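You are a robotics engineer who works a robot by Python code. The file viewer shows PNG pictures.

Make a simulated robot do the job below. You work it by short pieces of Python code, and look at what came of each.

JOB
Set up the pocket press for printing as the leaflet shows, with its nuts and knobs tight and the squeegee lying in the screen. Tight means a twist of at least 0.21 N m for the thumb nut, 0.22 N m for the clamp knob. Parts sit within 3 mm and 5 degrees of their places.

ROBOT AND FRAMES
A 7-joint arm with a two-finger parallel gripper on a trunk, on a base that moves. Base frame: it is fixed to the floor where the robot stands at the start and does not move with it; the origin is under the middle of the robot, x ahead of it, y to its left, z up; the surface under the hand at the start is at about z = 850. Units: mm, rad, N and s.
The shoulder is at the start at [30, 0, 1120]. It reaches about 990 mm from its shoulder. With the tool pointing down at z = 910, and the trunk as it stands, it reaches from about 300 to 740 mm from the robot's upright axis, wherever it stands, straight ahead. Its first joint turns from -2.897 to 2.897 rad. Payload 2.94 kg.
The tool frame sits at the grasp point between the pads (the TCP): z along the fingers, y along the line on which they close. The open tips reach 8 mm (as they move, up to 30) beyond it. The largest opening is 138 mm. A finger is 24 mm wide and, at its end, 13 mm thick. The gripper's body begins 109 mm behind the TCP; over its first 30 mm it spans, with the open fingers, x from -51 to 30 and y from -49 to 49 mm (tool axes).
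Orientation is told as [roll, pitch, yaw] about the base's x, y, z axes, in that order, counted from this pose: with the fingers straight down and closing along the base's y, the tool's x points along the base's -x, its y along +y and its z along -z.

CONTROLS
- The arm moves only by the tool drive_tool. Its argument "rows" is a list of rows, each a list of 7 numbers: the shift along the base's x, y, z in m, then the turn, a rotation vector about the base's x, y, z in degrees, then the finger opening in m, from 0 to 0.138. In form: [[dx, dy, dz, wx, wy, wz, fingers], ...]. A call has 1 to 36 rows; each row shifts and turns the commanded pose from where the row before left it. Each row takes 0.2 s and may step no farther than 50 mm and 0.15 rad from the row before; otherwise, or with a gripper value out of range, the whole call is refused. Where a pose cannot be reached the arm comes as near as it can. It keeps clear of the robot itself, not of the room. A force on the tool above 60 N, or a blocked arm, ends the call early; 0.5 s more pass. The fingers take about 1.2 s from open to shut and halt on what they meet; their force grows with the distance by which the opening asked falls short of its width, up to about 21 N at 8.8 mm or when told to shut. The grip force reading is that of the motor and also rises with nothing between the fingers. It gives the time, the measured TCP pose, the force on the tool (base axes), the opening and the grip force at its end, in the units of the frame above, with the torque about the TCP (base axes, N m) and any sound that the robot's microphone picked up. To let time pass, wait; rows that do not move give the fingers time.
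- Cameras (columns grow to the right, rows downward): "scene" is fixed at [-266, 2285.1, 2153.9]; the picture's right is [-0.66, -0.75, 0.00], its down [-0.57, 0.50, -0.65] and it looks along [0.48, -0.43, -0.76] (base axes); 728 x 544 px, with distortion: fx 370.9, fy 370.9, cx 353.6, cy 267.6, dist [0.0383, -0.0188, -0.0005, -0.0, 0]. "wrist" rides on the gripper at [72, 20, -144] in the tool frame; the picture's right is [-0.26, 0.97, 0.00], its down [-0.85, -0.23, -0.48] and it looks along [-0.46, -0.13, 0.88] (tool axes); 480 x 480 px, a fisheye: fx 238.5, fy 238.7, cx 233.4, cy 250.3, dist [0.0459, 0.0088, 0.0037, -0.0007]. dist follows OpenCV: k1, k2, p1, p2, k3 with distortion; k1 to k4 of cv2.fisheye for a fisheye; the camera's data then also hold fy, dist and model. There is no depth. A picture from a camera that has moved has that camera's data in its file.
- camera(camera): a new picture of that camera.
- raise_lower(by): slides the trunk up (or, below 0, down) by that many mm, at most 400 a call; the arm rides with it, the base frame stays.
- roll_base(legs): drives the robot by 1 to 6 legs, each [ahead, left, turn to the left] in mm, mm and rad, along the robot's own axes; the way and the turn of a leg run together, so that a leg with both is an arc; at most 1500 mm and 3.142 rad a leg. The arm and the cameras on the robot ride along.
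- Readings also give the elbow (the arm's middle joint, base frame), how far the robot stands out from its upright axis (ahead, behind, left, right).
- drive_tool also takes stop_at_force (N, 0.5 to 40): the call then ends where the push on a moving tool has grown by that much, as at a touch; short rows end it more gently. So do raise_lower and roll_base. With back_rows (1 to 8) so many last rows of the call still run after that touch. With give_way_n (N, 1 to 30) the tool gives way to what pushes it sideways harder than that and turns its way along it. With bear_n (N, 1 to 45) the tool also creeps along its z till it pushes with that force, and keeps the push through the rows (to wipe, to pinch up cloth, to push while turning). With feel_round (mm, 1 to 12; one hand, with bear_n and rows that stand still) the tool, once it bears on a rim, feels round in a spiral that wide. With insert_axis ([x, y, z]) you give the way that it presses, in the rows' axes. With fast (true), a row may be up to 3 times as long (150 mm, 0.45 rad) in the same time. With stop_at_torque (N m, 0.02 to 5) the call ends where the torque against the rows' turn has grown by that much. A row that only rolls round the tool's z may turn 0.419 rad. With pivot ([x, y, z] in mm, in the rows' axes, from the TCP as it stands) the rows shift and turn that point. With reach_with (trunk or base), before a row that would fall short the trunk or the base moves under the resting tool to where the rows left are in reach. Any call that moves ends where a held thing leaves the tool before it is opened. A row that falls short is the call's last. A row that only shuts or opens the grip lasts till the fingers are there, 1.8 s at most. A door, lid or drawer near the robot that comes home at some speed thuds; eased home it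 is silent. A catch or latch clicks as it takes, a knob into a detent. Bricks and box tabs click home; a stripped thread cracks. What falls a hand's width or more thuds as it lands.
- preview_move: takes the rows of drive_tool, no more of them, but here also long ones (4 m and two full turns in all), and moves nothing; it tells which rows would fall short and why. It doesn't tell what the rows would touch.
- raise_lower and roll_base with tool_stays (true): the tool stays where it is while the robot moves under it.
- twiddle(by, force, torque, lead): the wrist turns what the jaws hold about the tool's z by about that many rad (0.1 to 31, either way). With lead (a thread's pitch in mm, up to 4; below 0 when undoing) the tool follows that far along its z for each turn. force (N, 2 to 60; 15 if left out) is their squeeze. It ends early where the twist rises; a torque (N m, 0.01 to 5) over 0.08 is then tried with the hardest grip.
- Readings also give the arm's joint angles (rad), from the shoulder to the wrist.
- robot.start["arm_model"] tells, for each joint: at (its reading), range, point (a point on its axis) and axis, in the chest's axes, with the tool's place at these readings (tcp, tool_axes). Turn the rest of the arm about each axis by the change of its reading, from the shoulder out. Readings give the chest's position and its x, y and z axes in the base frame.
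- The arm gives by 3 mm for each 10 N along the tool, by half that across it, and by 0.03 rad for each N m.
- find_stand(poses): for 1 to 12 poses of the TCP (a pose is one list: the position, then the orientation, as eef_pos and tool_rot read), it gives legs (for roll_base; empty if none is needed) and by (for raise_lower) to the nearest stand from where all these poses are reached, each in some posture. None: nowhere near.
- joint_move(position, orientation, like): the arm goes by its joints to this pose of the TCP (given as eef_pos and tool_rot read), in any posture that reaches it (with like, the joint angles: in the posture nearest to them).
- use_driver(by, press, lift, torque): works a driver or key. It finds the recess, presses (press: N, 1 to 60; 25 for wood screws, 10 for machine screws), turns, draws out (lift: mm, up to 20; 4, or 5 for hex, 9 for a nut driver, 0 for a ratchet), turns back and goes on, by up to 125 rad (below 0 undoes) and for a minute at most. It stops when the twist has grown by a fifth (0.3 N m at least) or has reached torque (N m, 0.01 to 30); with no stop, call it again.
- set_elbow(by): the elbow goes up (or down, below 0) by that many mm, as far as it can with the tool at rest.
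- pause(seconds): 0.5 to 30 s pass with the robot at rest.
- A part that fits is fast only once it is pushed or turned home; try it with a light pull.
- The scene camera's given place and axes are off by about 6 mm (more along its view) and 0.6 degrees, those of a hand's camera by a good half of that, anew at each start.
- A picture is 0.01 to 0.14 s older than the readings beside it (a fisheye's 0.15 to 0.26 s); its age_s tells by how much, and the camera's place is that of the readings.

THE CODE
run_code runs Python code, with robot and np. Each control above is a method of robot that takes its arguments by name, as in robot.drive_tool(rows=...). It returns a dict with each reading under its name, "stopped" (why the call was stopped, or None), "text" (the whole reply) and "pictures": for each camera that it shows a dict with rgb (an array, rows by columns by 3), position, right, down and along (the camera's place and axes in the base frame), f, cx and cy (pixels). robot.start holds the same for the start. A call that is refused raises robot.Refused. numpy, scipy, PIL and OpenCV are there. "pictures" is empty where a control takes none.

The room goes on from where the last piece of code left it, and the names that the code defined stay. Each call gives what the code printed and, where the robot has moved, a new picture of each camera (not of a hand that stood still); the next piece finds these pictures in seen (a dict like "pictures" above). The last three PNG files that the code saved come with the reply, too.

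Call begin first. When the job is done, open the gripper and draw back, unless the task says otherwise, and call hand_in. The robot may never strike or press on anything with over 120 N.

Request:
begin()

```text
The code runs in /workdir/runs/start0.
time: 0.0
eef_pos: [331.0, -125.6, 1135.4]
tool_rot: [0.001, 0.07, -0.003]
wrist_force: [0.1, -0.2, -0.3]
ft_torque: [0.03, 0.01, 0.01]
gripper_width: 138.1
gripper_force: 0.0
joint angles: [-0.323, -0.12, -0.641, 1.976, -0.094, 1.33, -0.283]
elbow: [23.1, -26.8, 1480.4]
trunk travel left (down, up): [-340.0, 114.0]
robot x, y, heading: [1.8, 2.1, 0.0]
stands out: [396.0, 283.0, 283.0, 283.0]
chest position: [-0.2, -0.1, 1119.2]
chest axes: [[1.0, 0.0, 0.0], [0.0, 1.0, 0.0], [0.0, 0.0, 1.0]]
at 0 s; pictures: scene, wrist
```

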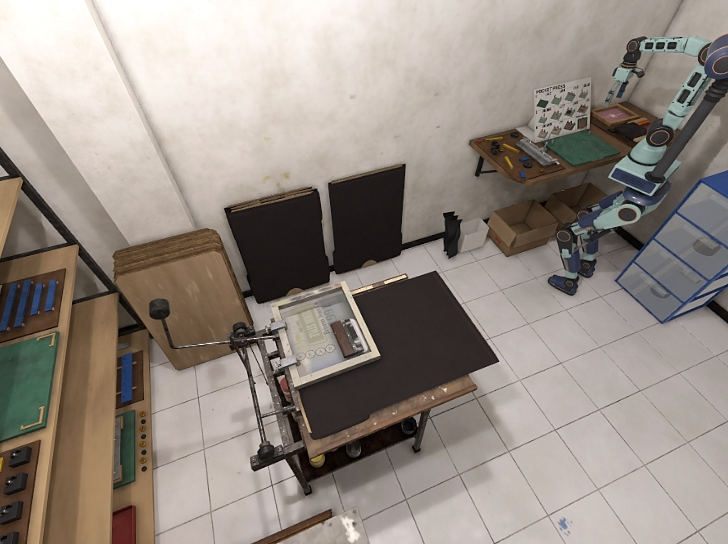

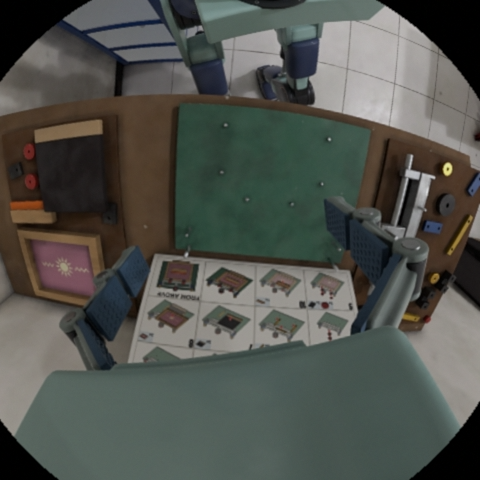

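```python
from PIL import Image
import cv2, json
print(robot.start.keys())
for k,v in robot.start['pictures'].items():
    print(k, {kk:(vv if kk!='rgb' else vv.shape) for kk,vv in v.items()})
print(robot.start['arm_model'])
print(robot.start['text'])
im=robot.start['pictures']['scene']['rgb']
Image.fromarray(im[60:220,450:680]).resize((230*5,160*5),Image.LANCZOS).save('a.png')
im=robot.start['pictures']['wrist']['rgb']
Image.fromarray(im[::-1,::-1]).resize((1440,1440),Image.LANCZOS).save('b.png')
```

```text
dict_keys(['stopped', 'text', 'time', 'eef_pos', 'tool_rot', 'wrist_force', 'ft_torque', 'gripper_width', 'gripper_force', 'joint angles', 'elbow', 'trunk travel left (down, up)', 'robot x, y, heading', 'stands out', 'chest position', 'chest axes', 'pictures', 'arm_model'])
scene {'position': array([-266. , 2285.1, 2153.9]), 'right': array([-0.6612, -0.7502,  0.    ]), 'down': array([-0.5723,  0.5044, -0.6465]), 'along': array([ 0.485 , -0.4275, -0.7629]), 'f': 370.9, 'cx': 353.6, 'cy': 267.6, 'fy': 370.9, 'dist': array([ 0.0383, -0.0188, -0.0005, -0.    ,  0.    ]), 'model': 'radial', 'age_s': 0.119, 'rgb': (544, 728, 3)}
wrist {'position': array([ 268.1, -105.2, 1285.5]), 'right': array([ 0.2645,  0.9643, -0.0173]), 'down': array([ 0.8794, -0.2338,  0.4147]), 'along': array([ 0.3958, -0.1248, -0.9098]), 'f': 238.5, 'cx': 233.4, 'cy': 250.3, 'fy': 238.7, 'dist': array([ 0.0459,  0.0088,  0.0037, -0.0007]), 'model': 'fisheye', 'age_s': 0.194, 'rgb': (480, 480, 3)}
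{'at': [-0.32254, -0.11956, -0.64036, 1.97624, -0.0946, 1.33029, -0.28274], 'range': [[-2.86234, 2.86234], [-1.46608, 2.05949], [-2.56563, 2.56563], [0.03491, 2.56563], [-2.86234, 2.86234], [-2.00713, 2.00713], [-3.00197, 3.00197]], 'point': [[30.0, 0.0, -140.0], [30.0, 0.0, 0.0], [17.8, -4.1, 107.2], [21.6, -24.4, 360.7], [133.0, -60.5, 359.2], [350.2, -125.7, 286.9], [345.2, -125.6, 217.1]], 'axis': [[0.0, 0.0, -1.0], [-0.317, 0.9484, 0.0], [-0.1131, -0.0378, 0.9929], [0.3085, 0.9486, 0.0713], [0.9125, -0.2739, -0.3037], [0.2817, 0.9593, -0.0188], [-0.0706, 0.0012, -0.9975]], 'slides': [False, False, False, False, False, False, False], 'tcp': [331.0, -125.4, 15.6], 'tool_axes': [[-0.9975, 0.0034, 0.0706], [0.0035, 1.0, 0.0009], [-0.0706, 0.0012, -0.9975]]}
time: 0.0
eef_pos: [331.0, -125.6, 1135.4]
tool_rot: [0.001, 0.07, -0.003]
wrist_force: [0.1, -0.2, -0.3]
ft_torque: [0.03, 0.01, 0.01]
gripper_width: 138.1
gripper_force: 0.0
joint angles: [-0.323, -0.12, -0.641, 1.976, -0.094, 1.33, -0.283]
elbow: [23.1, -26.8, 1480.4]
trunk travel left (down, up): [-340.0, 114.0]
robot x, y, heading: [1.8, 2.1, 0.0]
stands out: [396.0, 283.0, 283.0, 283.0]
chest position: [-0.2, -0.1, 1119.2]
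chest axes: [[1.0, 0.0, 0.0], [0.0, 1.0, 0.0], [0.0, 0.0, 1.0]]
at 0 s; pictures: a.png, b.png
```

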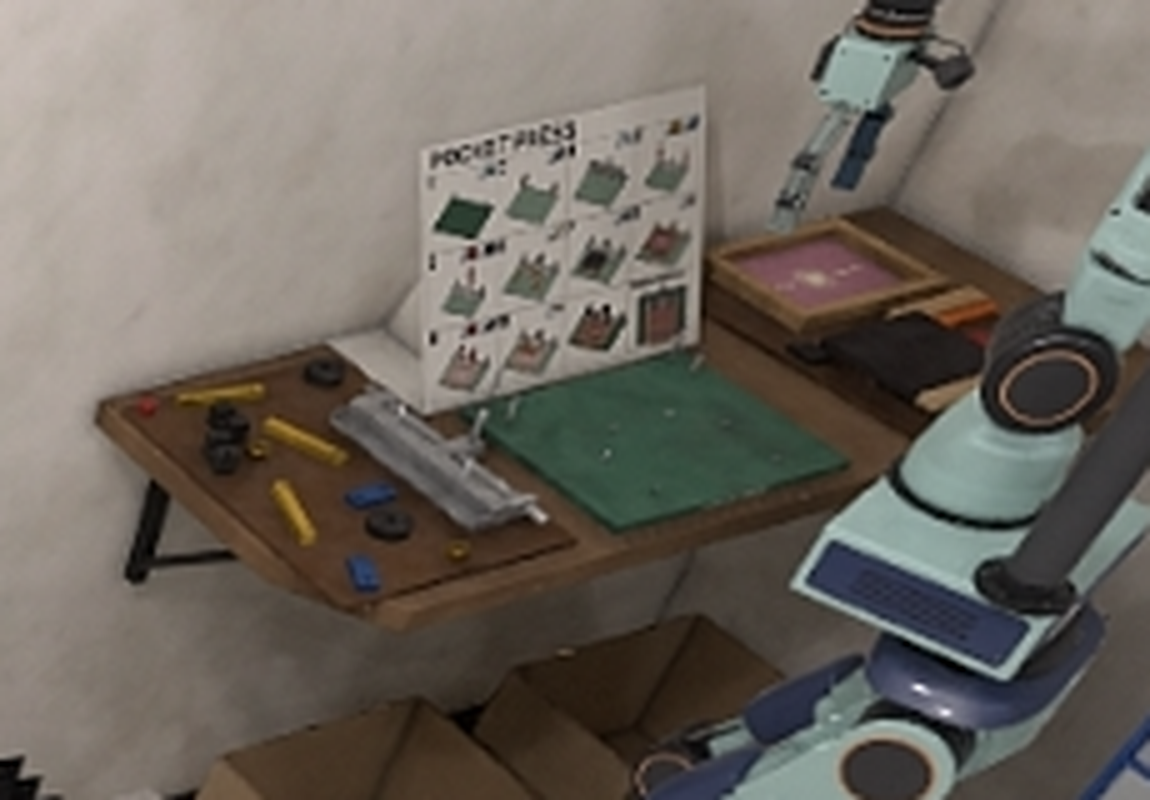

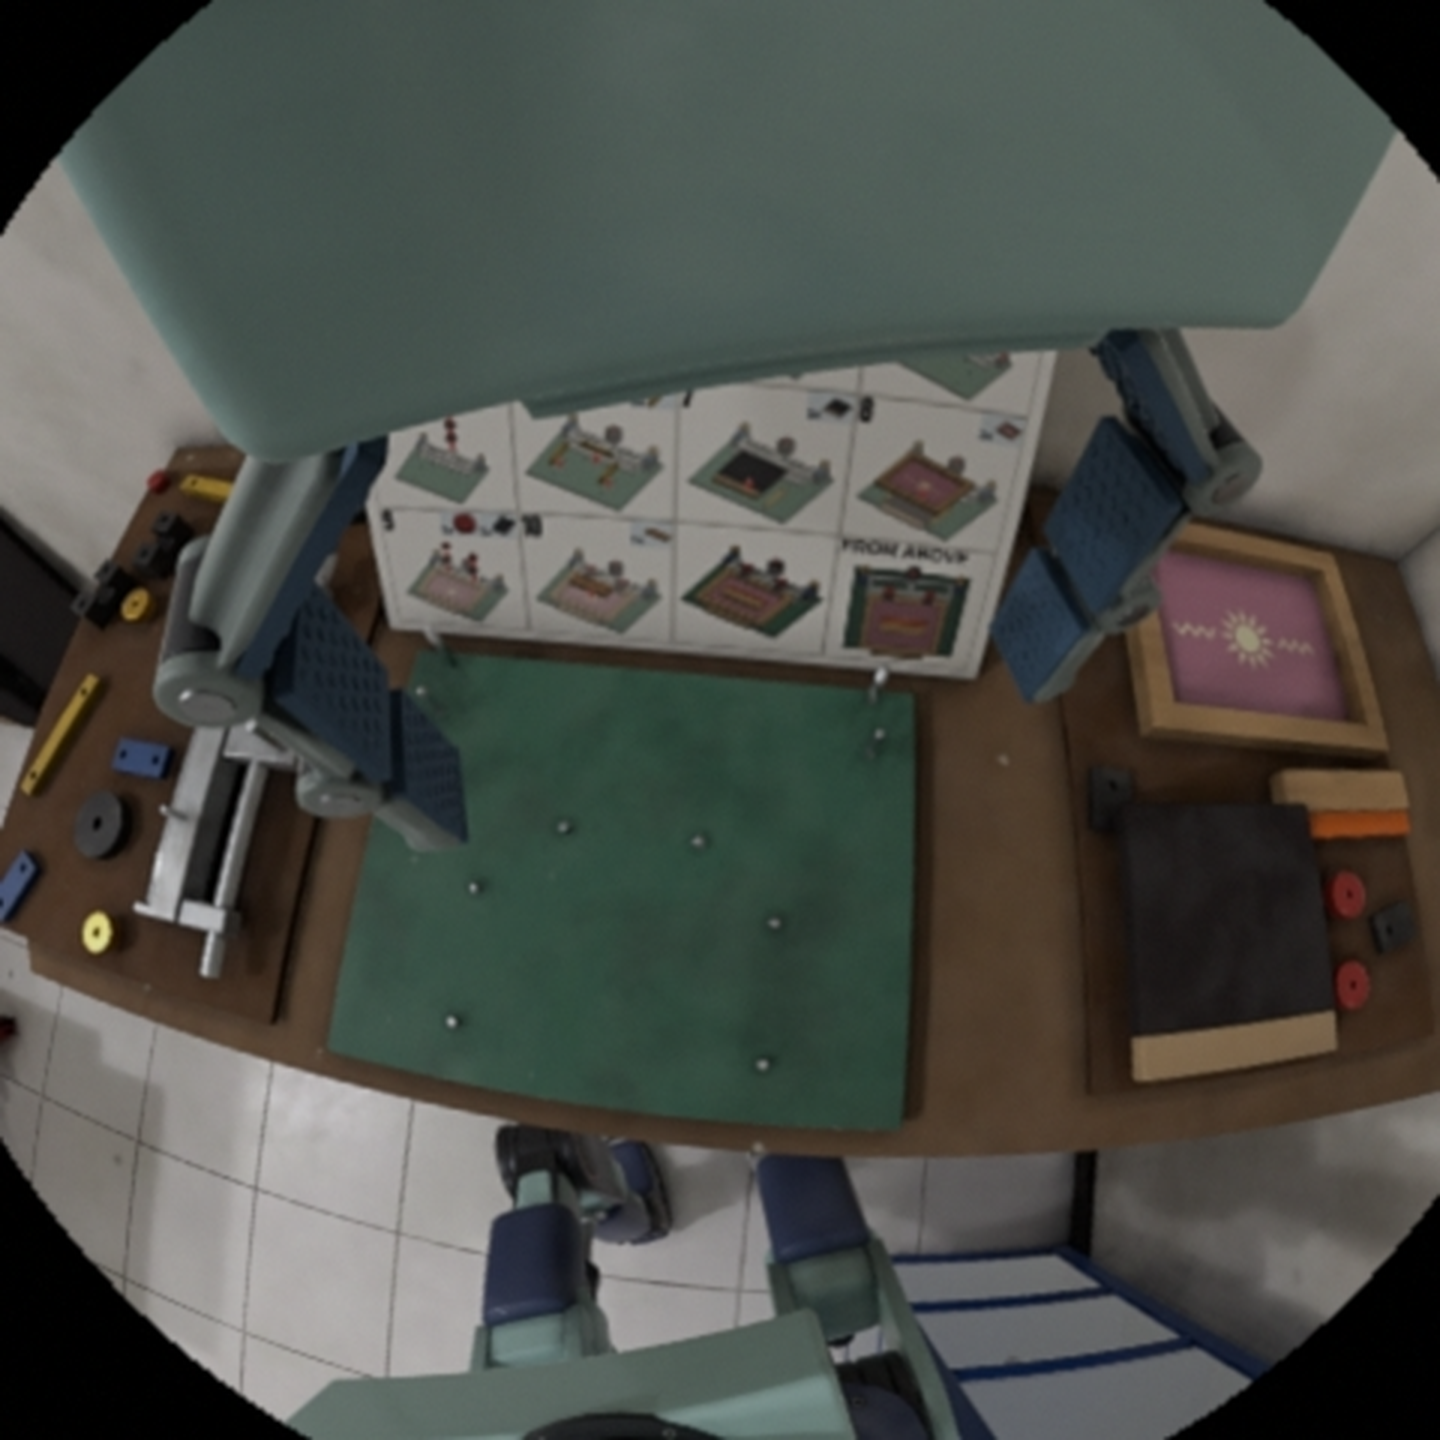

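```python
lib = r'''
import numpy as np, cv2, pickle, os
from PIL import Image, ImageDraw
from scipy.spatial.transform import Rotation as Rot
R0=np.diag([-1.,1.,-1.])
def rpy2R(rpy): return Rot.from_euler('xyz',rpy).as_matrix()@R0
def R2rpy(R): return Rot.from_matrix(R@R0.T).as_euler('xyz')
def camR(p):
    M=np.array([p['right'],p['down'],p['along']],float).T
    U,_,Vt=np.linalg.svd(M); return U@Vt
def proj(p,X):
    X=np.asarray(X,float); sh=X.shape[:-1]
    c=(X.reshape(-1,3)-p['position'])@camR(p)
    if p['model']=='fisheye':
        r=np.hypot(c[:,0],c[:,1])+1e-12; th=np.arctan2(r,c[:,2]); k=p['dist']
        td=th*(1+k[0]*th**2+k[1]*th**4+k[2]*th**6+k[3]*th**8)
        u=p['f']*td*c[:,0]/r+p['cx']; v=p['fy']*td*c[:,1]/r+p['cy']
    else:
        x=c[:,0]/c[:,2]; y=c[:,1]/c[:,2]; k=p['dist']; r2=x*x+y*y
        g=1+k[0]*r2+k[1]*r2*r2+k[4]*r2**3
        u=p['f']*(x*g+2*k[2]*x*y+k[3]*(r2+2*x*x))+p['cx']; v=p['fy']*(y*g+k[2]*(r2+2*y*y)+2*k[3]*x*y)+p['cy']
    return np.stack([u,v],-1).reshape(sh+(2,))
def ray(p,uv):
    uv=np.asarray(uv,float); sh=uv.shape[:-1]; uv=uv.reshape(-1,2)
    x=(uv[:,0]-p['cx'])/p['f']; y=(uv[:,1]-p['cy'])/p['fy']; k=p['dist']
    if p['model']=='fisheye':
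        td=np.hypot(x,y)+1e-12; th=td.copy()
        for _ in range(20): th=td/(1+k[0]*th**2+k[1]*th**4+k[2]*th**6+k[3]*th**8)
        d=np.stack([np.sin(th)*x/td,np.sin(th)*y/td,np.cos(th)],-1)
    else:
        a,b=x.copy(),y.copy()
        for _ in range(20):
            r2=a*a+b*b; g=1+k[0]*r2+k[1]*r2*r2; a=x/g; b=y/g
        d=np.stack([a,b,np.ones_like(a)],-1); d/=np.linalg.norm(d,axis=1)[:,None]
    return (d@camR(p).T).reshape(sh+(3,))
def onz(p,uv,z):
    d=ray(p,uv); t=(z-p['position'][2])/d[...,2]; return p['position']+d*t[...,None]
def tri(ps,uvs):
    A=np.zeros((3,3)); b=np.zeros(3); ds=[]
    for p,uv in zip(ps,uvs):
        d=ray(p,uv); M=np.eye(3)-np.outer(d,d); A+=M; b+=M@p['position']; ds.append(M)
    X=np.linalg.solve(A,b)
    return X,[round(float(np.linalg.norm(M@(X-p['position']))),2) for M,p in zip(ds,ps)]
def samp(p,X,interp=cv2.INTER_CUBIC):
    uv=proj(p,X).astype(np.float32)
    return cv2.remap(np.ascontiguousarray(p['rgb']),uv[...,0],uv[...,1],interp)
def gam(im,g=0.7):
    return (255*(im/255.)**g).astype(np.uint8)
def ortho(p,z,xr,yr,s=4,grid=20,g=0.7,marks=()):
    # picture: up = +x, left = +y
    xs=xr[1]-np.arange(int((xr[1]-xr[0])*s))/s; ys=yr[1]-np.arange(int((yr[1]-yr[0])*s))/s
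    X=np.stack(list(np.meshgrid(xs,ys,indexing='ij'))+[np.full((len(xs),len(ys)),float(z))],-1)
    im=Image.fromarray(gam(samp(p,X),g)); d=ImageDraw.Draw(im,'RGBA')
    if grid:
        for x in np.arange(np.ceil(xr[0]/grid)*grid,xr[1],grid):
            v=(xr[1]-x)*s; d.line([(0,v),(im.size[0],v)],fill=(0,255,255,50)); d.text((1,v-11),'%d'%x,fill=(255,255,0,255))
        for y in np.arange(np.ceil(yr[0]/grid)*grid,yr[1],grid):
            u=(yr[1]-y)*s; d.line([(u,0),(u,im.size[1])],fill=(0,255,255,50)); d.text((u+2,1),'%d'%y,fill=(255,255,0,255))
    for m in marks:
        u=(yr[1]-m[1])*s; v=(xr[1]-m[0])*s
        d.line([(u-6,v),(u+6,v)],fill=(255,0,255,255)); d.line([(u,v-6),(u,v+6)],fill=(255,0,255,255))
        if len(m)>2: d.ellipse([u-m[2]*s,v-m[2]*s,u+m[2]*s,v+m[2]*s],outline=(255,0,255,200))
    return im
def crop(p,u0,v0,u1,v1,s=6,g=0.7,grid=10,marks=()):
    us=u0+np.arange(int((u1-u0)*s))/s; vs=v0+np.arange(int((v1-v0)*s))/s
    U,V=np.meshgrid(us,vs)
    im=Image.fromarray(gam(cv2.remap(np.ascontiguousarray(p['rgb']),U.astype(np.float32),V.astype(np.float32),cv2.INTER_CUBIC),g)); d=ImageDraw.Draw(im,'RGBA')
    if grid:
        for u in np.arange(np.ceil(u0/grid)*grid,u1,grid):
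            d.line([((u-u0)*s,0),((u-u0)*s,im.size[1])],fill=(0,255,255,45)); d.text(((u-u0)*s+2,1),'%d'%u,fill=(255,255,0,255))
        for v in np.arange(np.ceil(v0/grid)*grid,v1,grid):
            d.line([(0,(v-v0)*s),(im.size[0],(v-v0)*s)],fill=(0,255,255,45)); d.text((1,(v-v0)*s+1),'%d'%v,fill=(255,255,0,255))
    for m in marks:
        u=(m[0]-u0)*s; v=(m[1]-v0)*s
        d.line([(u-5,v),(u+5,v)],fill=(255,0,255,255)); d.line([(u,v-5),(u,v+5)],fill=(255,0,255,255))
    return im
def up(p,s=3,g=0.75):
    return Image.fromarray(gam(p['rgb'][::-1,::-1],g)).resize((480*s,480*s),Image.BICUBIC)
def look(p,X,half,n=900,g=0.7,upv=(0,0,1)):
    # virtual pinhole view toward X, half = half width in mm at X
    a=np.asarray(X,float)-p['position']; D=np.linalg.norm(a); a/=D
    r=np.cross(a,upv); r/=np.linalg.norm(r); dn=np.cross(a,r)
    t=(np.arange(n)-n/2)/(n/2)*half
    U,V=np.meshgrid(t,t)
    P=np.asarray(X,float)+U[...,None]*r+V[...,None]*dn
    return Image.fromarray(gam(samp(p,P),g))
def hcat(ims):
    W=sum(i.size[0] for i in ims); H=max(i.size[1] for i in ims); o=Image.new('RGB',(W,H)); x=0
    for i in ims: o.paste(i,(x,0)); x+=i.size[0]
    return o
def vcat(ims):
    W=max(i.size[0] for i in ims); H=sum(i.size[1] for i in ims); o=Image.new('RGB',(W,H)); y=0
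    for i in ims: o.paste(i,(0,y)); y+=i.size[1]
    return o
'''
open('lib.py','w').write(lib); exec(lib)
np.set_printoptions(precision=2,suppress=True,linewidth=160)
w0=robot.start['pictures']['wrist']; s0=robot.start['pictures']['scene']
ortho(w0,850,(200,760),(-700,500),s=1.4,grid=50).save('a.png')
# leaflet corners
for name,ws,ss in [('BL',(479-390/3,479-630/3),(450+425/5,60+412/5)),('BR',(479-977/3,479-677/3),(450+702/5,60+345/5))]:
    print(name,tri([w0,s0],[ws,ss]), onz(w0,ws,850))
print(onz(s0,(450+425/5,60+412/5),850))
for uv in [(450+420/5,60+148/5),(450+705/5,60+86/5)]:
    d=ray(s0,uv)
    for x in (540,560,580,600): print(s0['position']+d*(x-s0['position'][0])/d[0])
```

```text
BL (array([554.91,  60.15, 880.57]), [6.97, 6.97]) [567.47  71.03 850.  ]
BR (array([ 401.95, -302.39,  902.43]), [0.69, 0.69]) [ 421.09 -329.4   850.  ]
[583.14  -0.41 850.  ]
[ 540.    399.45 1314.74]
[ 560.    352.66 1293.92]
[ 580.    305.87 1273.1 ]
[ 600.    259.08 1252.28]
[ 540.   -315.41 1170.43]
[ 560.   -379.94 1146.02]
[ 580.   -444.46 1121.62]
[ 600.   -508.99 1097.22]
at 0 s; pictures: a.png
```

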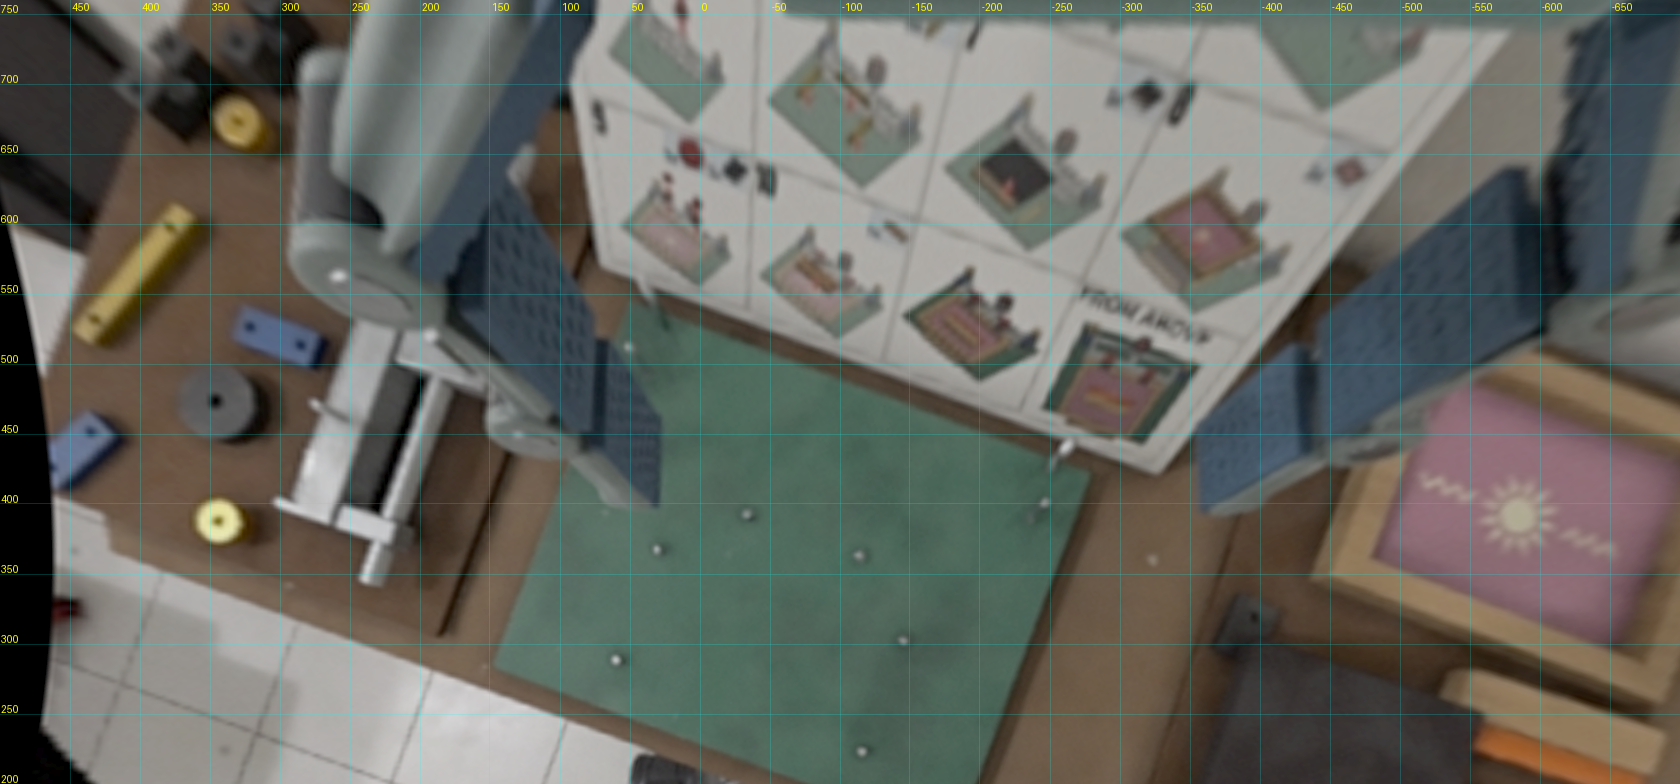

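```python
hcat([ortho(s0,0,(-1200,1000),(-1400,1000),s=0.35,grid=200),ortho(w0,0,(-1200,1000),(-1400,1000),s=0.35,grid=200)]).save('a.png')
crop(s0,540,0,728,330,s=4,grid=20).save('b.png')
```

```text
at 0 s; pictures: a.png, b.png
```

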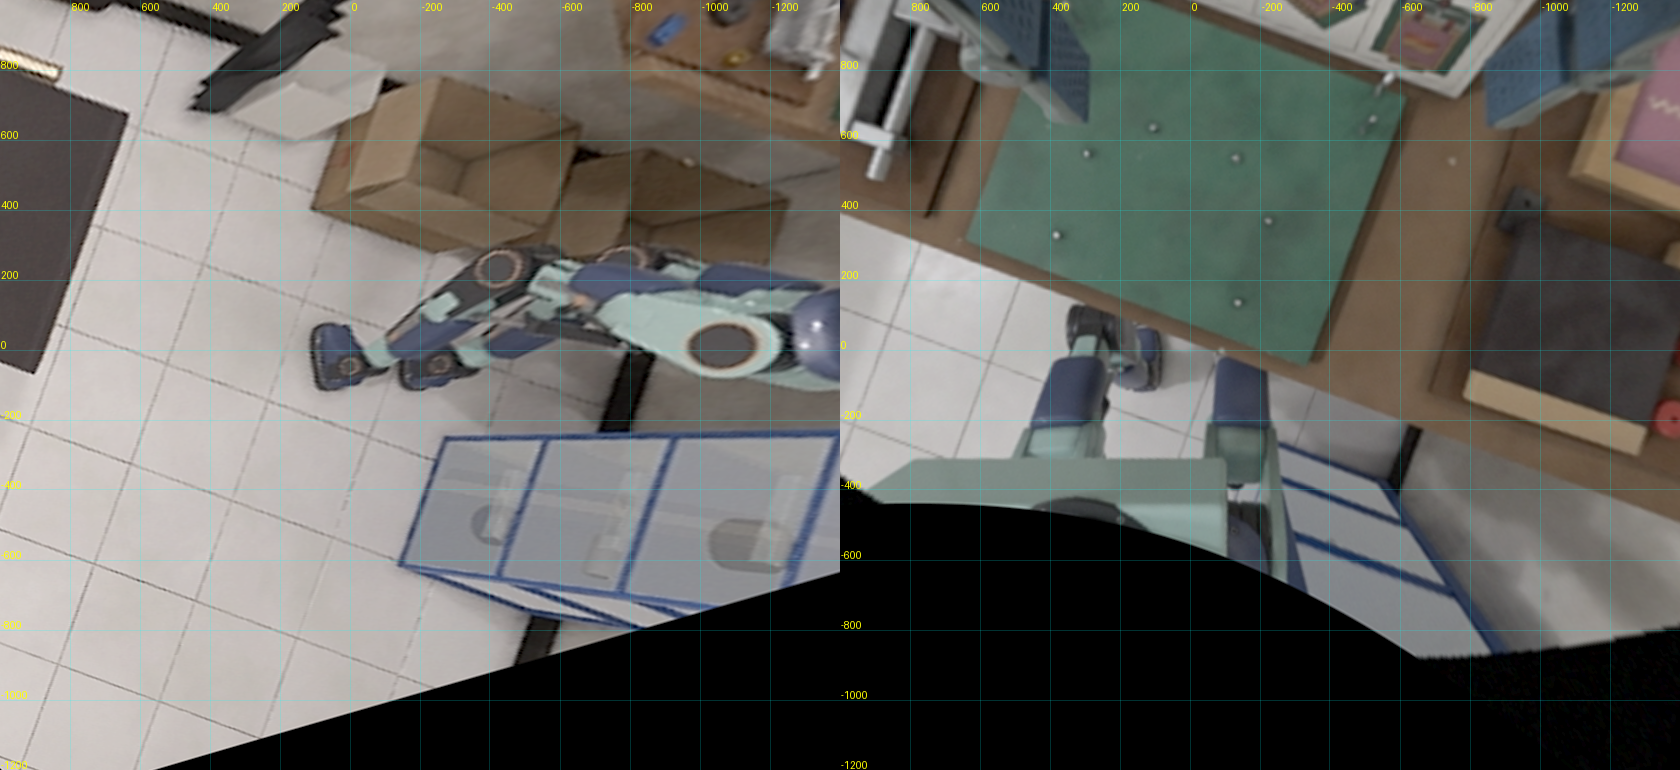

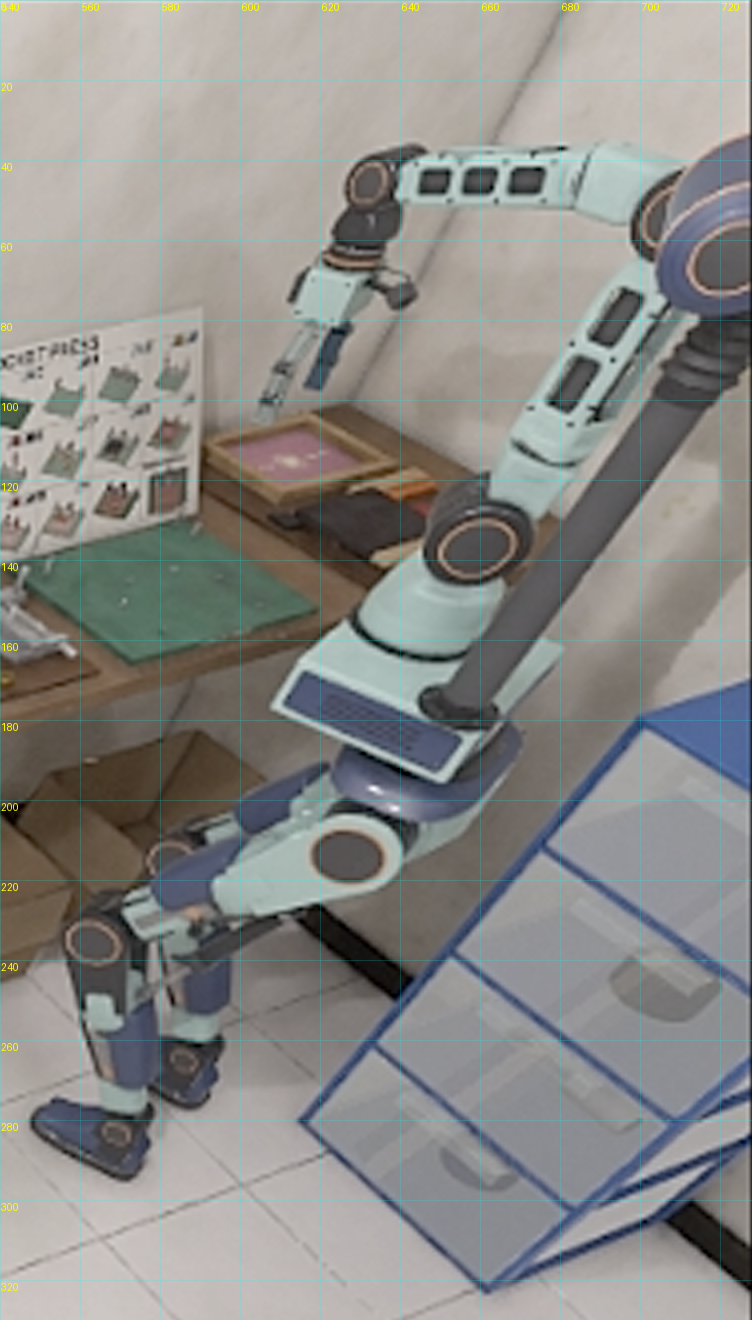

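```python
lib2 = r'''
LAST={}
PICS={}
def upd(r):
    global LAST
    LAST=r; return r
def show(r=None):
    r=r or LAST
    print('t',r['time'],'pos',np.array(r['eef_pos']),'rot',np.round(r['tool_rot'],3).tolist(),'F',np.array(r['wrist_force']),'T',np.array(r['ft_torque']),'w',r['gripper_width'],'gf',r['gripper_force'],'stop',r['stopped'])
def extra(r=None):
    r=r or LAST
    known=('time','eef_pos','tool_rot','wrist_force','ft_torque','gripper_width','gripper_force','joint angles','elbow','trunk travel','robot x','stands out','chest')
    for l in r['text'].split('\n'):
        if not l.startswith(known): print('   |',l)
def pose():
    return np.array(LAST['eef_pos'],float), rpy2R(LAST['tool_rot'])
def snap(name=None):
    r=robot.camera(camera='wrist'); p=r['pictures']['wrist']
    if 'eef_pos' in r: upd(r)
    p['tcp'],p['R']=pose()
    if name:
        PICS[name]=p; pickle.dump(p,open('pic_%s.pkl'%name,'wb'))
    return p
'''
open('lib2.py','w').write(lib2); exec(lib2)
r=upd(robot.roll_base(legs=[[-120,108,0],[0,0,-0.35]])); print(r['text'])
r=robot.camera(camera='wrist'); print(r.keys()); print(r['text'])
```

```text
time: 2.8
eef_pos: [148.8, -121.9, 1135.5]
tool_rot: [0.002, 0.069, -0.353]
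wrist_force: [0.5, -0.3, 0.0]
ft_torque: [0.04, -0.03, 0.04]
gripper_width: 138.1
gripper_force: 0.1
joint angles: [-0.323, -0.12, -0.641, 1.976, -0.094, 1.33, -0.283]
elbow: [-108.4, 77.7, 1477.7]
trunk travel left (down, up): [-340.0, 114.0]
robot x, y, heading: [-117.1, 110.9, -0.35]
stands out: [396.0, 283.0, 283.0, 283.0]
chest position: [-119.2, 111.3, 1120.5]
chest axes: [[0.9395, -0.3426, 0.0002], [0.3426, 0.9395, 0.0], [-0.0002, 0.0, 1.0]]
dict_keys(['stopped', 'text', 'taken', 'pictures'])
taken
at 3 s; pictures: scene, wrist
```

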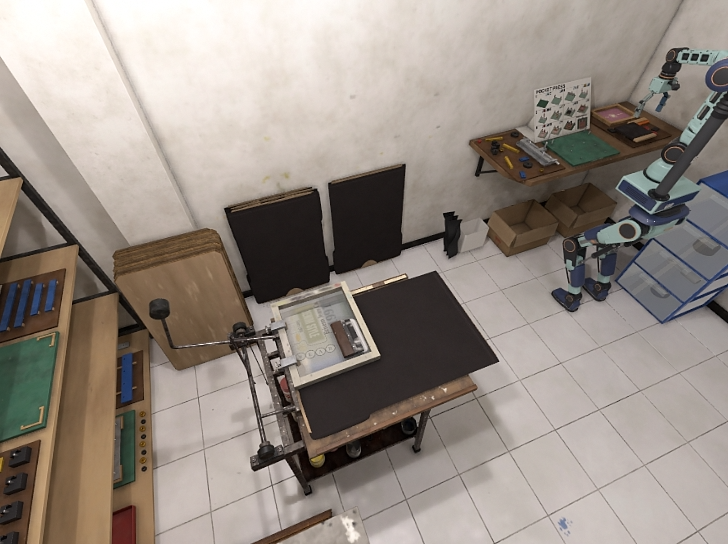

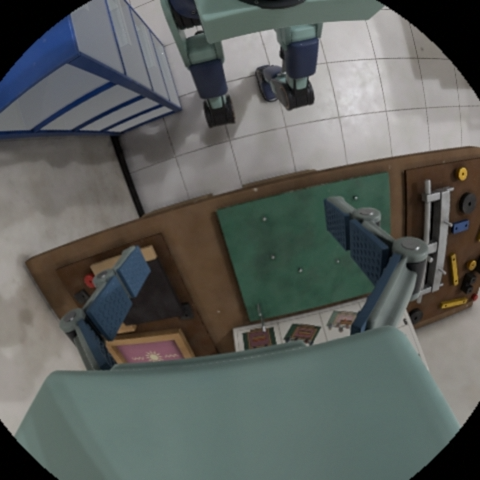

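```python
lib2 = r'''
A=-0.349
RT=Rot.from_euler('z',A).as_matrix()   # table -> base
def Rz(a): return Rot.from_euler('z',a,degrees=True).as_matrix()
def Ry(a): return Rot.from_euler('y',a,degrees=True).as_matrix()
def Rx(a): return Rot.from_euler('x',a,degrees=True).as_matrix()
def ori(yaw=0,pitch=0,roll=0): return Rz(yaw)@Ry(pitch)@Rx(roll)@R0
def upd(r):
    global LAST
    LAST=r; return r
def pose(r=None):
    r=r or LAST
    return RT.T@np.array(r['eef_pos'],float), RT.T@rpy2R(r['tool_rot'])
def force(r=None):
    r=r or LAST
    return RT.T@np.array(r['wrist_force'],float)
def show(r=None,tag=''):
    r=r or LAST; p,R=pose(r)
    print(tag,'t',r['time'],'pos',p.round(1),'rpy',np.degrees(R2rpy(R)).round(1),'F',force(r).round(1),'T',(RT.T@np.array(r['ft_torque'])).round(2),'w',r['gripper_width'],'gf',r['gripper_force'],'stop',r['stopped'])
    extra(r)
def extra(r=None):
    r=r or LAST
    known=('time','eef_pos','tool_rot','wrist_force','ft_torque','gripper_width','gripper_force','joint angles','elbow','trunk travel','robot x','stands out','chest')
    for l in r['text'].split('\n'):
        if l.strip() and not l.startswith(known): print('   |',l)
def toT(p):
    p=dict(p)
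    for k in ('position','right','down','along'): p[k]=RT.T@np.array(p[k],float)
    return p
def snap(name=None):
    r=robot.camera(camera='wrist'); p=toT(r['pictures']['wrist'])
    p['tcp'],p['R']=pose(); p['w']=LAST['gripper_width']
    if name:
        PICS[name]=p; pickle.dump(p,open('pic_%s.pkl'%name,'wb'))
    return p
def mkrows(dp,dR,w,step=30,astep=6,n=None):
    rv=Rot.from_matrix(dR).as_rotvec(degrees=True)
    if n is None: n=int(max(1,np.ceil(np.linalg.norm(dp)/step),np.ceil(np.linalg.norm(rv)/astep)))
    return [list(map(float,RT@np.asarray(dp,float)/n/1000))+list(map(float,RT@rv/n))+[float(w)/1000]]*n
def run(rows,**kw):
    r=None
    for i in range(0,len(rows),36):
        r=upd(robot.drive_tool(rows=rows[i:i+36],**kw))
        if r['stopped']: break
    return r
def rel(dp=(0,0,0),dR=np.eye(3),w=None,step=30,astep=6,hold=0,n=None,**kw):
    global W
    if w is not None: W=w
    rows=mkrows(np.asarray(dp,float),dR,W,step,astep,n)+[[0,0,0,0,0,0,W/1000]]*hold
    return run(rows,**kw)
def goto(p=None,R=None,w=None,step=30,astep=6,hold=0,**kw):
    p0,Ra=pose()
    p=p0 if p is None else np.array([a if b is None else b for a,b in zip(p0,p)],float)
    dR=np.eye(3) if R is None else R@Ra.T
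    return rel(p-p0,dR,w,step,astep,hold,**kw)
def prev(p,R):
    p0,Ra=pose(); rows=mkrows(np.asarray(p,float)-p0,R@Ra.T,W,45,8)
    if len(rows)>36: rows=mkrows(np.asarray(p,float)-p0,R@Ra.T,W,n=36)
    print(robot.preview_move(rows=rows)['text'])
def grip(w):
    global W
    W=w; return run([[0,0,0,0,0,0,W/1000]])
CAMT=np.array([72,20,-144.])
def campose(c,R): return np.asarray(c,float)-R@CAMT
'''
open('lib2.py','w').write(lib2); exec(lib2); W=138
show()
w0T=toT(w0); s0T=toT(s0)
p=snap('p1')
ortho(w0T,850,(150,700),(-650,650),s=1.3,grid=50).save('a.png')
ortho(p,850,(150,700),(-650,650),s=1.3,grid=50).save('b.png')
print(onz(w0T,(479-390/3,479-630/3),850),onz(w0T,(479-977/3,479-677/3),850))
for uv in [(450+420/5,60+148/5),(450+705/5,60+86/5)]:
    d=ray(s0T,uv)
    for y in (260,-165): print(s0T['position']+d*(y-s0T['position'][1])/d[1])
R=ori(0,-55); t=campose([230,50,1090],R); print(t); prev(t,R)
```

```text
t 2.8 pos [ 181.5  -63.7 1135.5] rpy [ 0.1  4.  -0.2] F [ 0.6 -0.1  0. ] T [ 0.05 -0.01  0.04] w 138.1 gf 0.1 stop None
[508.97 260.8  850.  ] [ 508.35 -165.54  850.  ]
[ 652.    260.   1146.49]
[1050.27 -165.    908.15]
[ 332.97  260.   1339.05]
[ 655.76 -165.   1146.27]
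[ 389.26   30.   1066.38]
every row is in reach
at 3 s; pictures: scene, wrist, a.png, b.png
```

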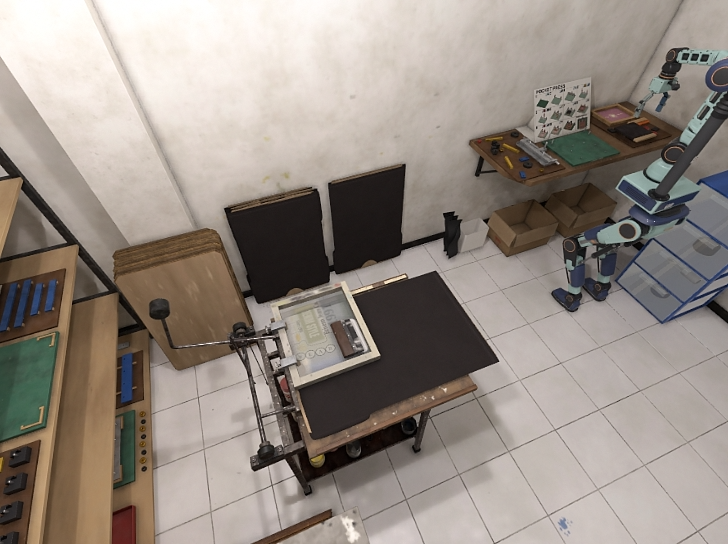

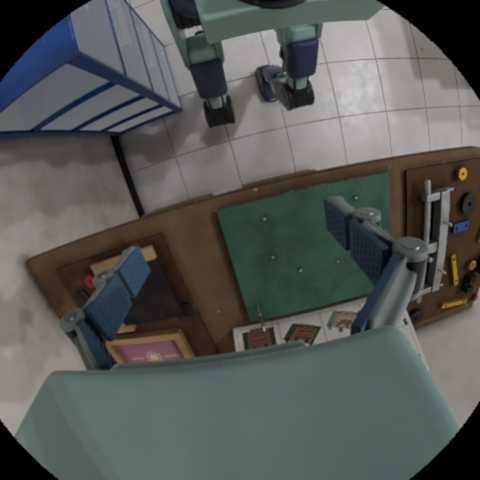

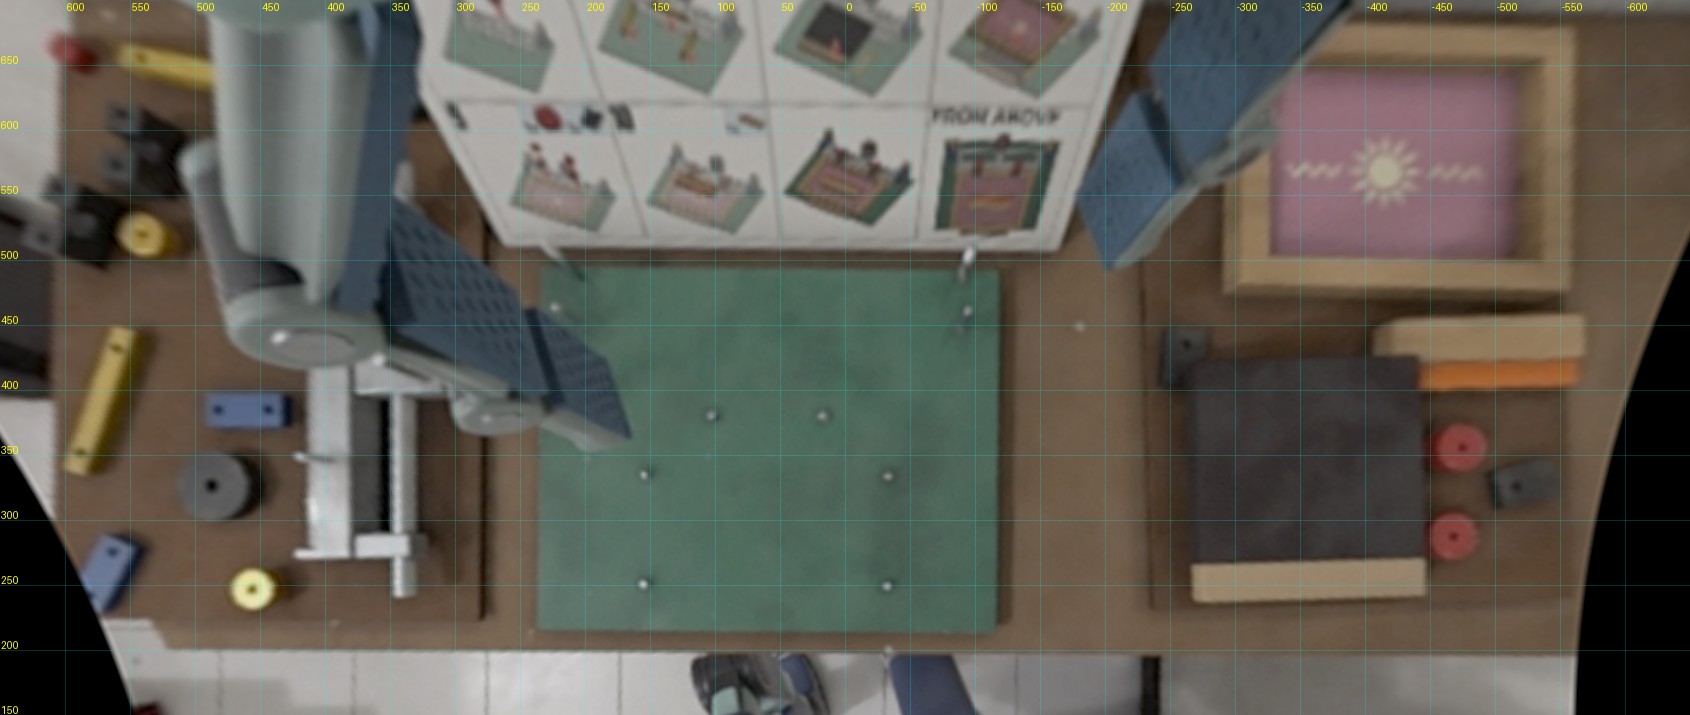

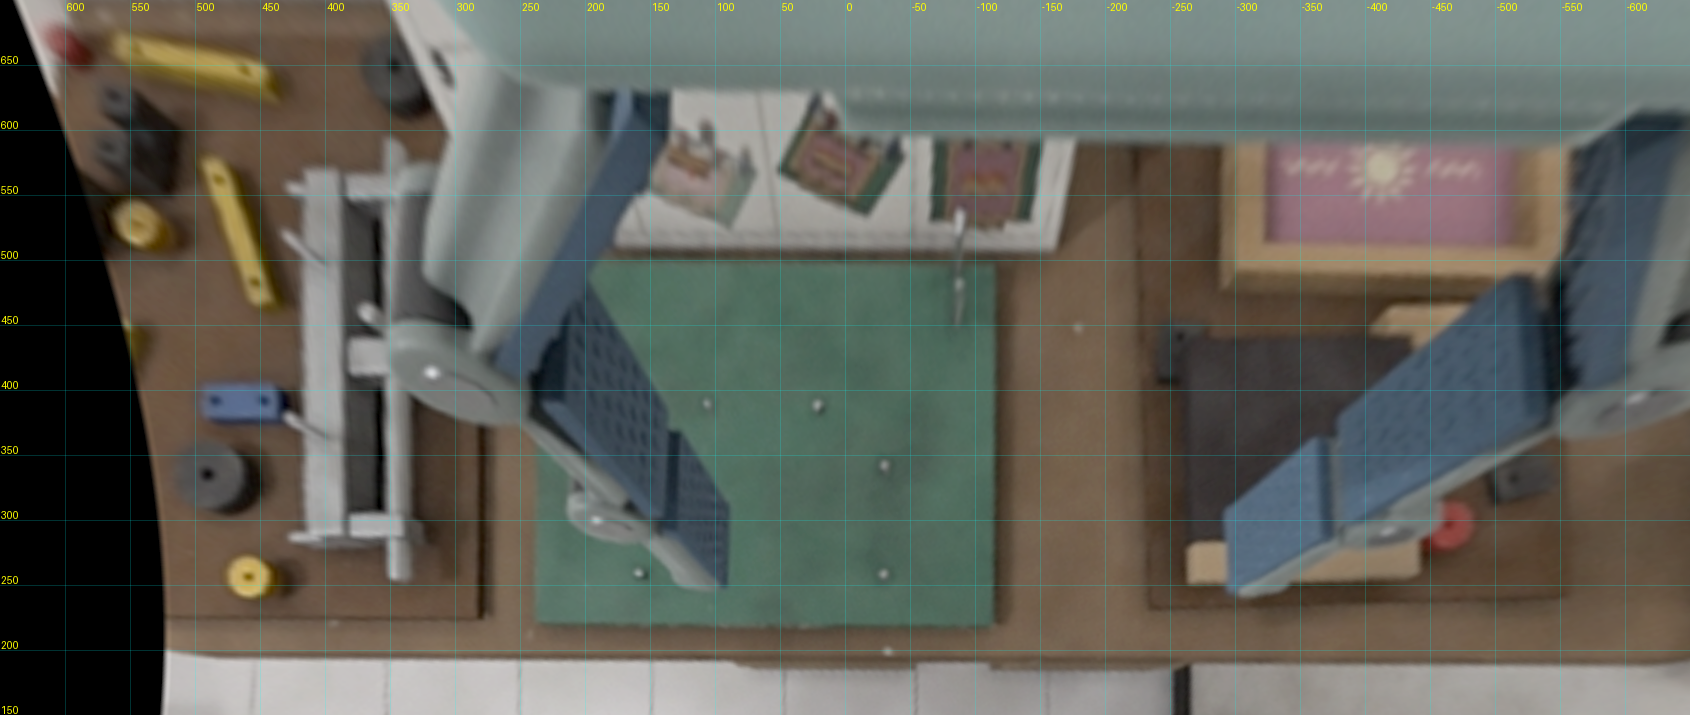

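```python
R=ori(0,-62); t=campose([340,60,1115],R); print(t); prev(t,R)
r=goto(t,R,hold=2); show(); print(LAST['joint angles'])
p=snap('L0')
LO=np.array([509,0,850.]); LE=np.array([.437,0,.899]); LN=np.array([-.899,0,.437])
def leaf(p,vr,sr,s=4,g=0.8):
    vs=vr[1]-np.arange(int((vr[1]-vr[0])*s))/s; ss=sr[1]-np.arange(int((sr[1]-sr[0])*s))/s
    V,S=np.meshgrid(vs,ss)
    return Image.fromarray(gam(samp(p,LO+S[...,None]*LE+V[...,None]*np.array([0,1.,0])),g))
leaf(p,(-190,280),(-20,350),3.2).save('a.png')
```

```text
[ 500.95   40.   1110.97]
every row is in reach
 t 6.7 pos [ 501.2   39.8 1109.7] rpy [ -0.6 -61.7   0.5] F [ 0.4  0.4 -0.1] T [ 0.01 -0.01  0.03] w 138.1 gf 0.0 stop None
   | mean force: [0.21, -0.04, -0.19]
   | joints allow a turn about the tool's z of: [5.76, -2.269]
[-0.592, 0.281, -0.726, 2.143, 2.59, 0.363, -2.513]
at 7 s; pictures: scene, wrist, a.png
```

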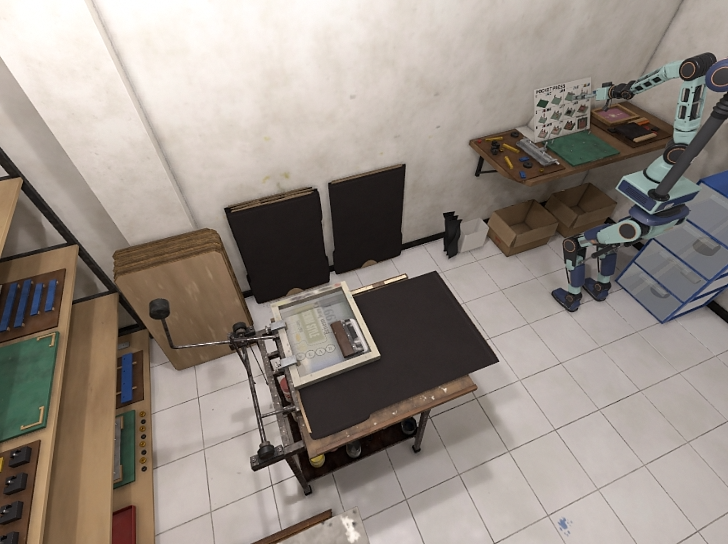

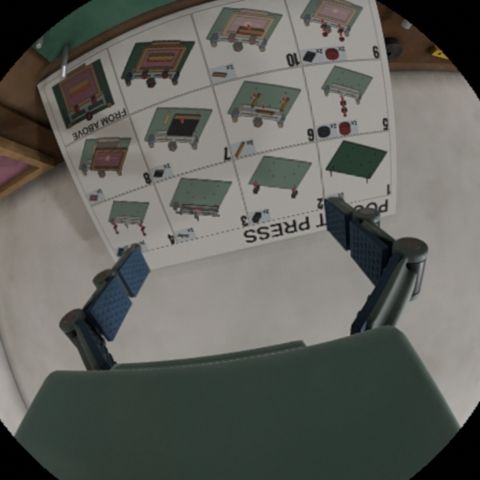

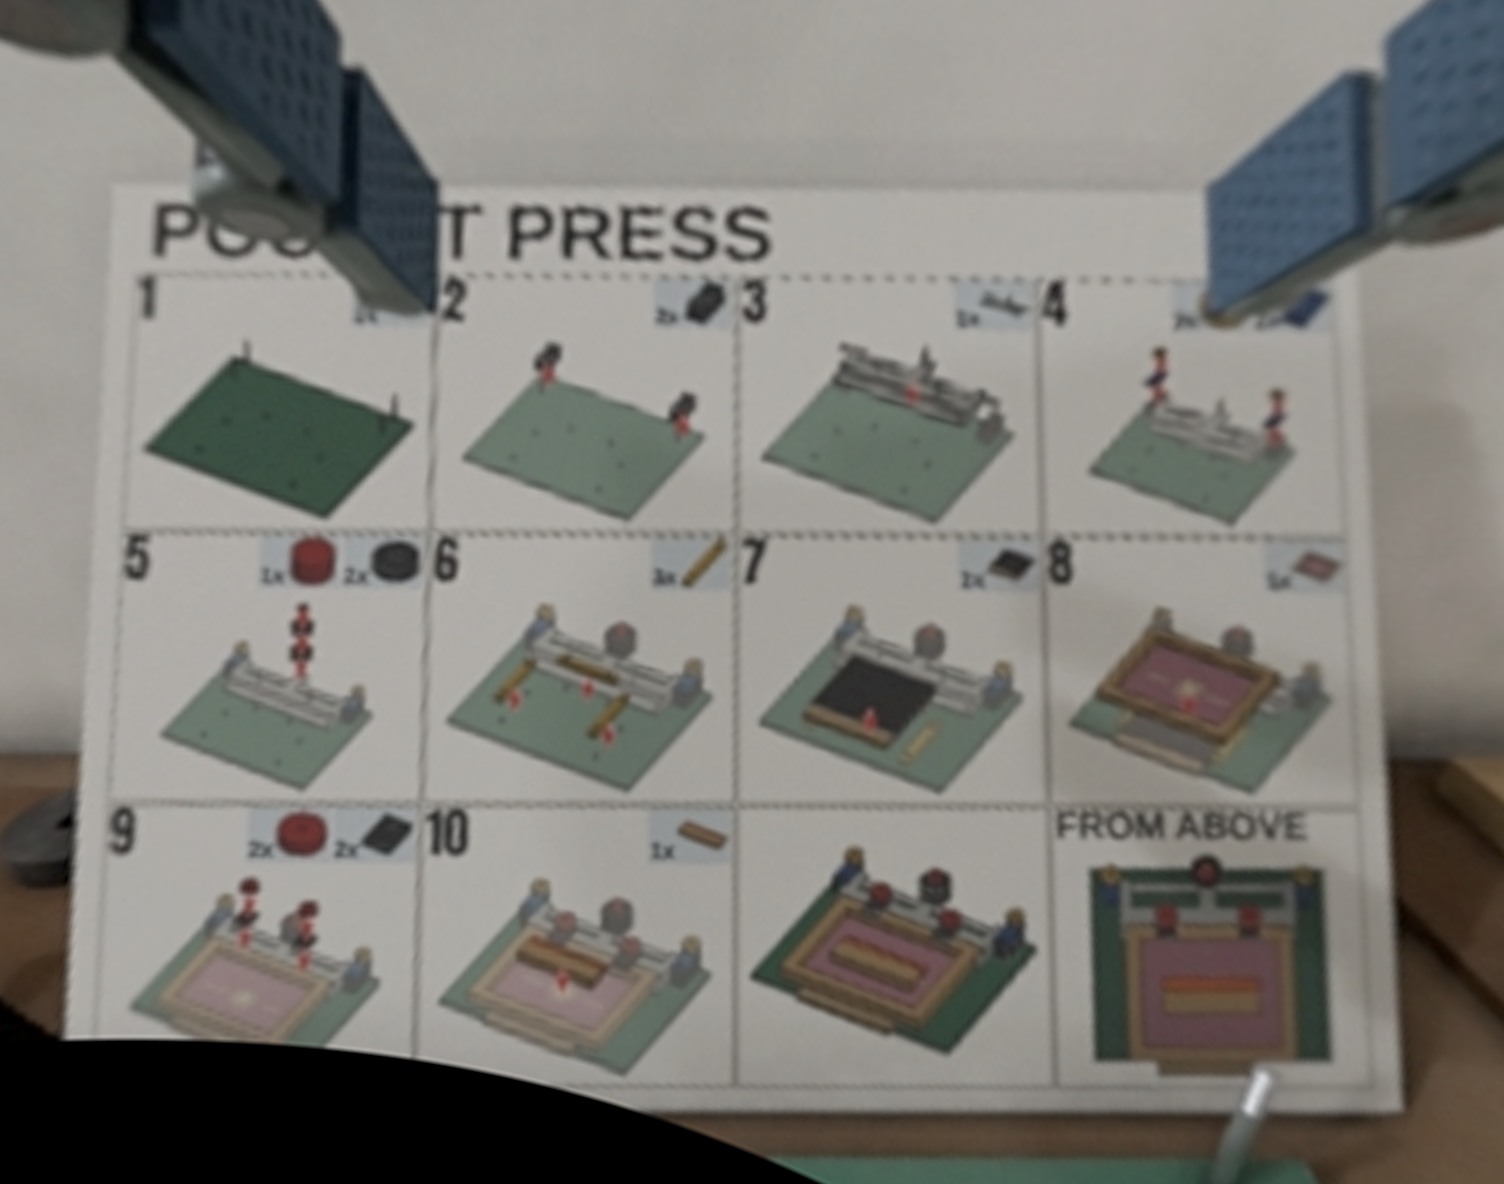

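```python
p=PICS['L0']
def l2uv(x,y): return proj(p,LO+(350-y/3.2)*LE+(280-x/3.2)*np.array([0,1.,0]))
TL=tri([p,s0T],[l2uv(113,185),(450+420/5,60+148/5)]); TR=tri([p,s0T],[l2uv(1355,190),(450+705/5,60+86/5)])
BR=tri([p,w0T,s0T],[l2uv(1405,1108),(479-977/3,479-677/3),(450+702/5,60+345/5)])
print(TL,TR,BR)
print(tri([p,w0T],[l2uv(1405,1108),(479-977/3,479-677/3)]))
print(tri([p,w0T],[l2uv(735,803),(479-677/3,479-522/3)]))
print(tri([p,w0T],[l2uv(1050,805),(479-842/3,479-537/3)]))
print(tri([p,w0T],[l2uv(1045,536),(479-858/3,479-396/3)]))
print(tri([p,w0T],[l2uv(420,803),(479-519/3,479-513/3)]))
```

```text
(array([ 660.26,  252.68, 1126.12]), [14.72, 14.72]) (array([ 689.21, -192.45, 1120.19]), [14.33, 14.33]) (array([ 483.28, -140.81,  897.35]), [14.68, 7.06, 8.27])
(array([ 514.55, -167.62,  843.13]), [2.55, 2.55])
(array([557.73,  47.86, 932.76]), [2.61, 2.61])
(array([560.24, -55.11, 928.92]), [2.97, 2.97])
(array([ 601.48,  -53.82, 1007.75]), [1.95, 1.95])
(array([552.61, 147.05, 938.47]), [1.82, 1.82])
at 7 s; pictures: none, as the robot has not moved
```

```python
LO=np.array([516,0,846.]); LE=np.array([.465,0,.885]); LN=np.array([-.885,0,.465])
def leafshot(v,s,name,d=172,pitch=-72):
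    R=ori(0,pitch); c=LO+s*LE+np.array([0,v,0])+d*LN; t=campose(c,R)
    tip=min(((t+R@np.array([a,b,8]))-LO)@LN for a in(-12,12) for b in(-82,82))
    print(name,'tip clearance',round(tip,1),t.round())
    assert tip>25
    r=goto(t,R,step=20,hold=3); show(); return snap(name)
p=leafshot(148,225,'L1'); leaf(p,(35,265),(170,300),7).save('a.png')
p=leafshot(-55,225,'L2'); leaf(p,(-170,60),(170,300),7).save('b.png')
print(LAST['joint angles'])
```

```text
L1 tip clearance 32.3 [ 628.  128. 1149.]
 t 9.0 pos [ 629.   129.8 1149.6] rpy [  0.6 -72.1  -0.6] F [-0.  -0.2  0.2] T [-0.01 -0.    0.02] w 138.1 gf 0.1 stop None
   | mean force: [0.23, -0.05, 0.05]
   | joints allow a turn about the tool's z of: [5.411, -2.618]
L2 tip clearance 32.3 [ 628.  -75. 1149.]
 t 11.9 pos [ 624.9  -77.6 1150. ] rpy [  0.6 -72.1  -0.6] F [-0.8 -0.3  1. ] T [0.02 0.02 0.01] w 138.1 gf 0.1 stop None
   | mean force: [0.34, 0.24, -0.16]
   | joints allow a turn about the tool's z of: [6.283, -2.094]
[-0.386, 0.716, -0.944, 1.705, 2.311, 0.733, -1.977]
at 12 s; pictures: scene, wrist, a.png, b.png
```

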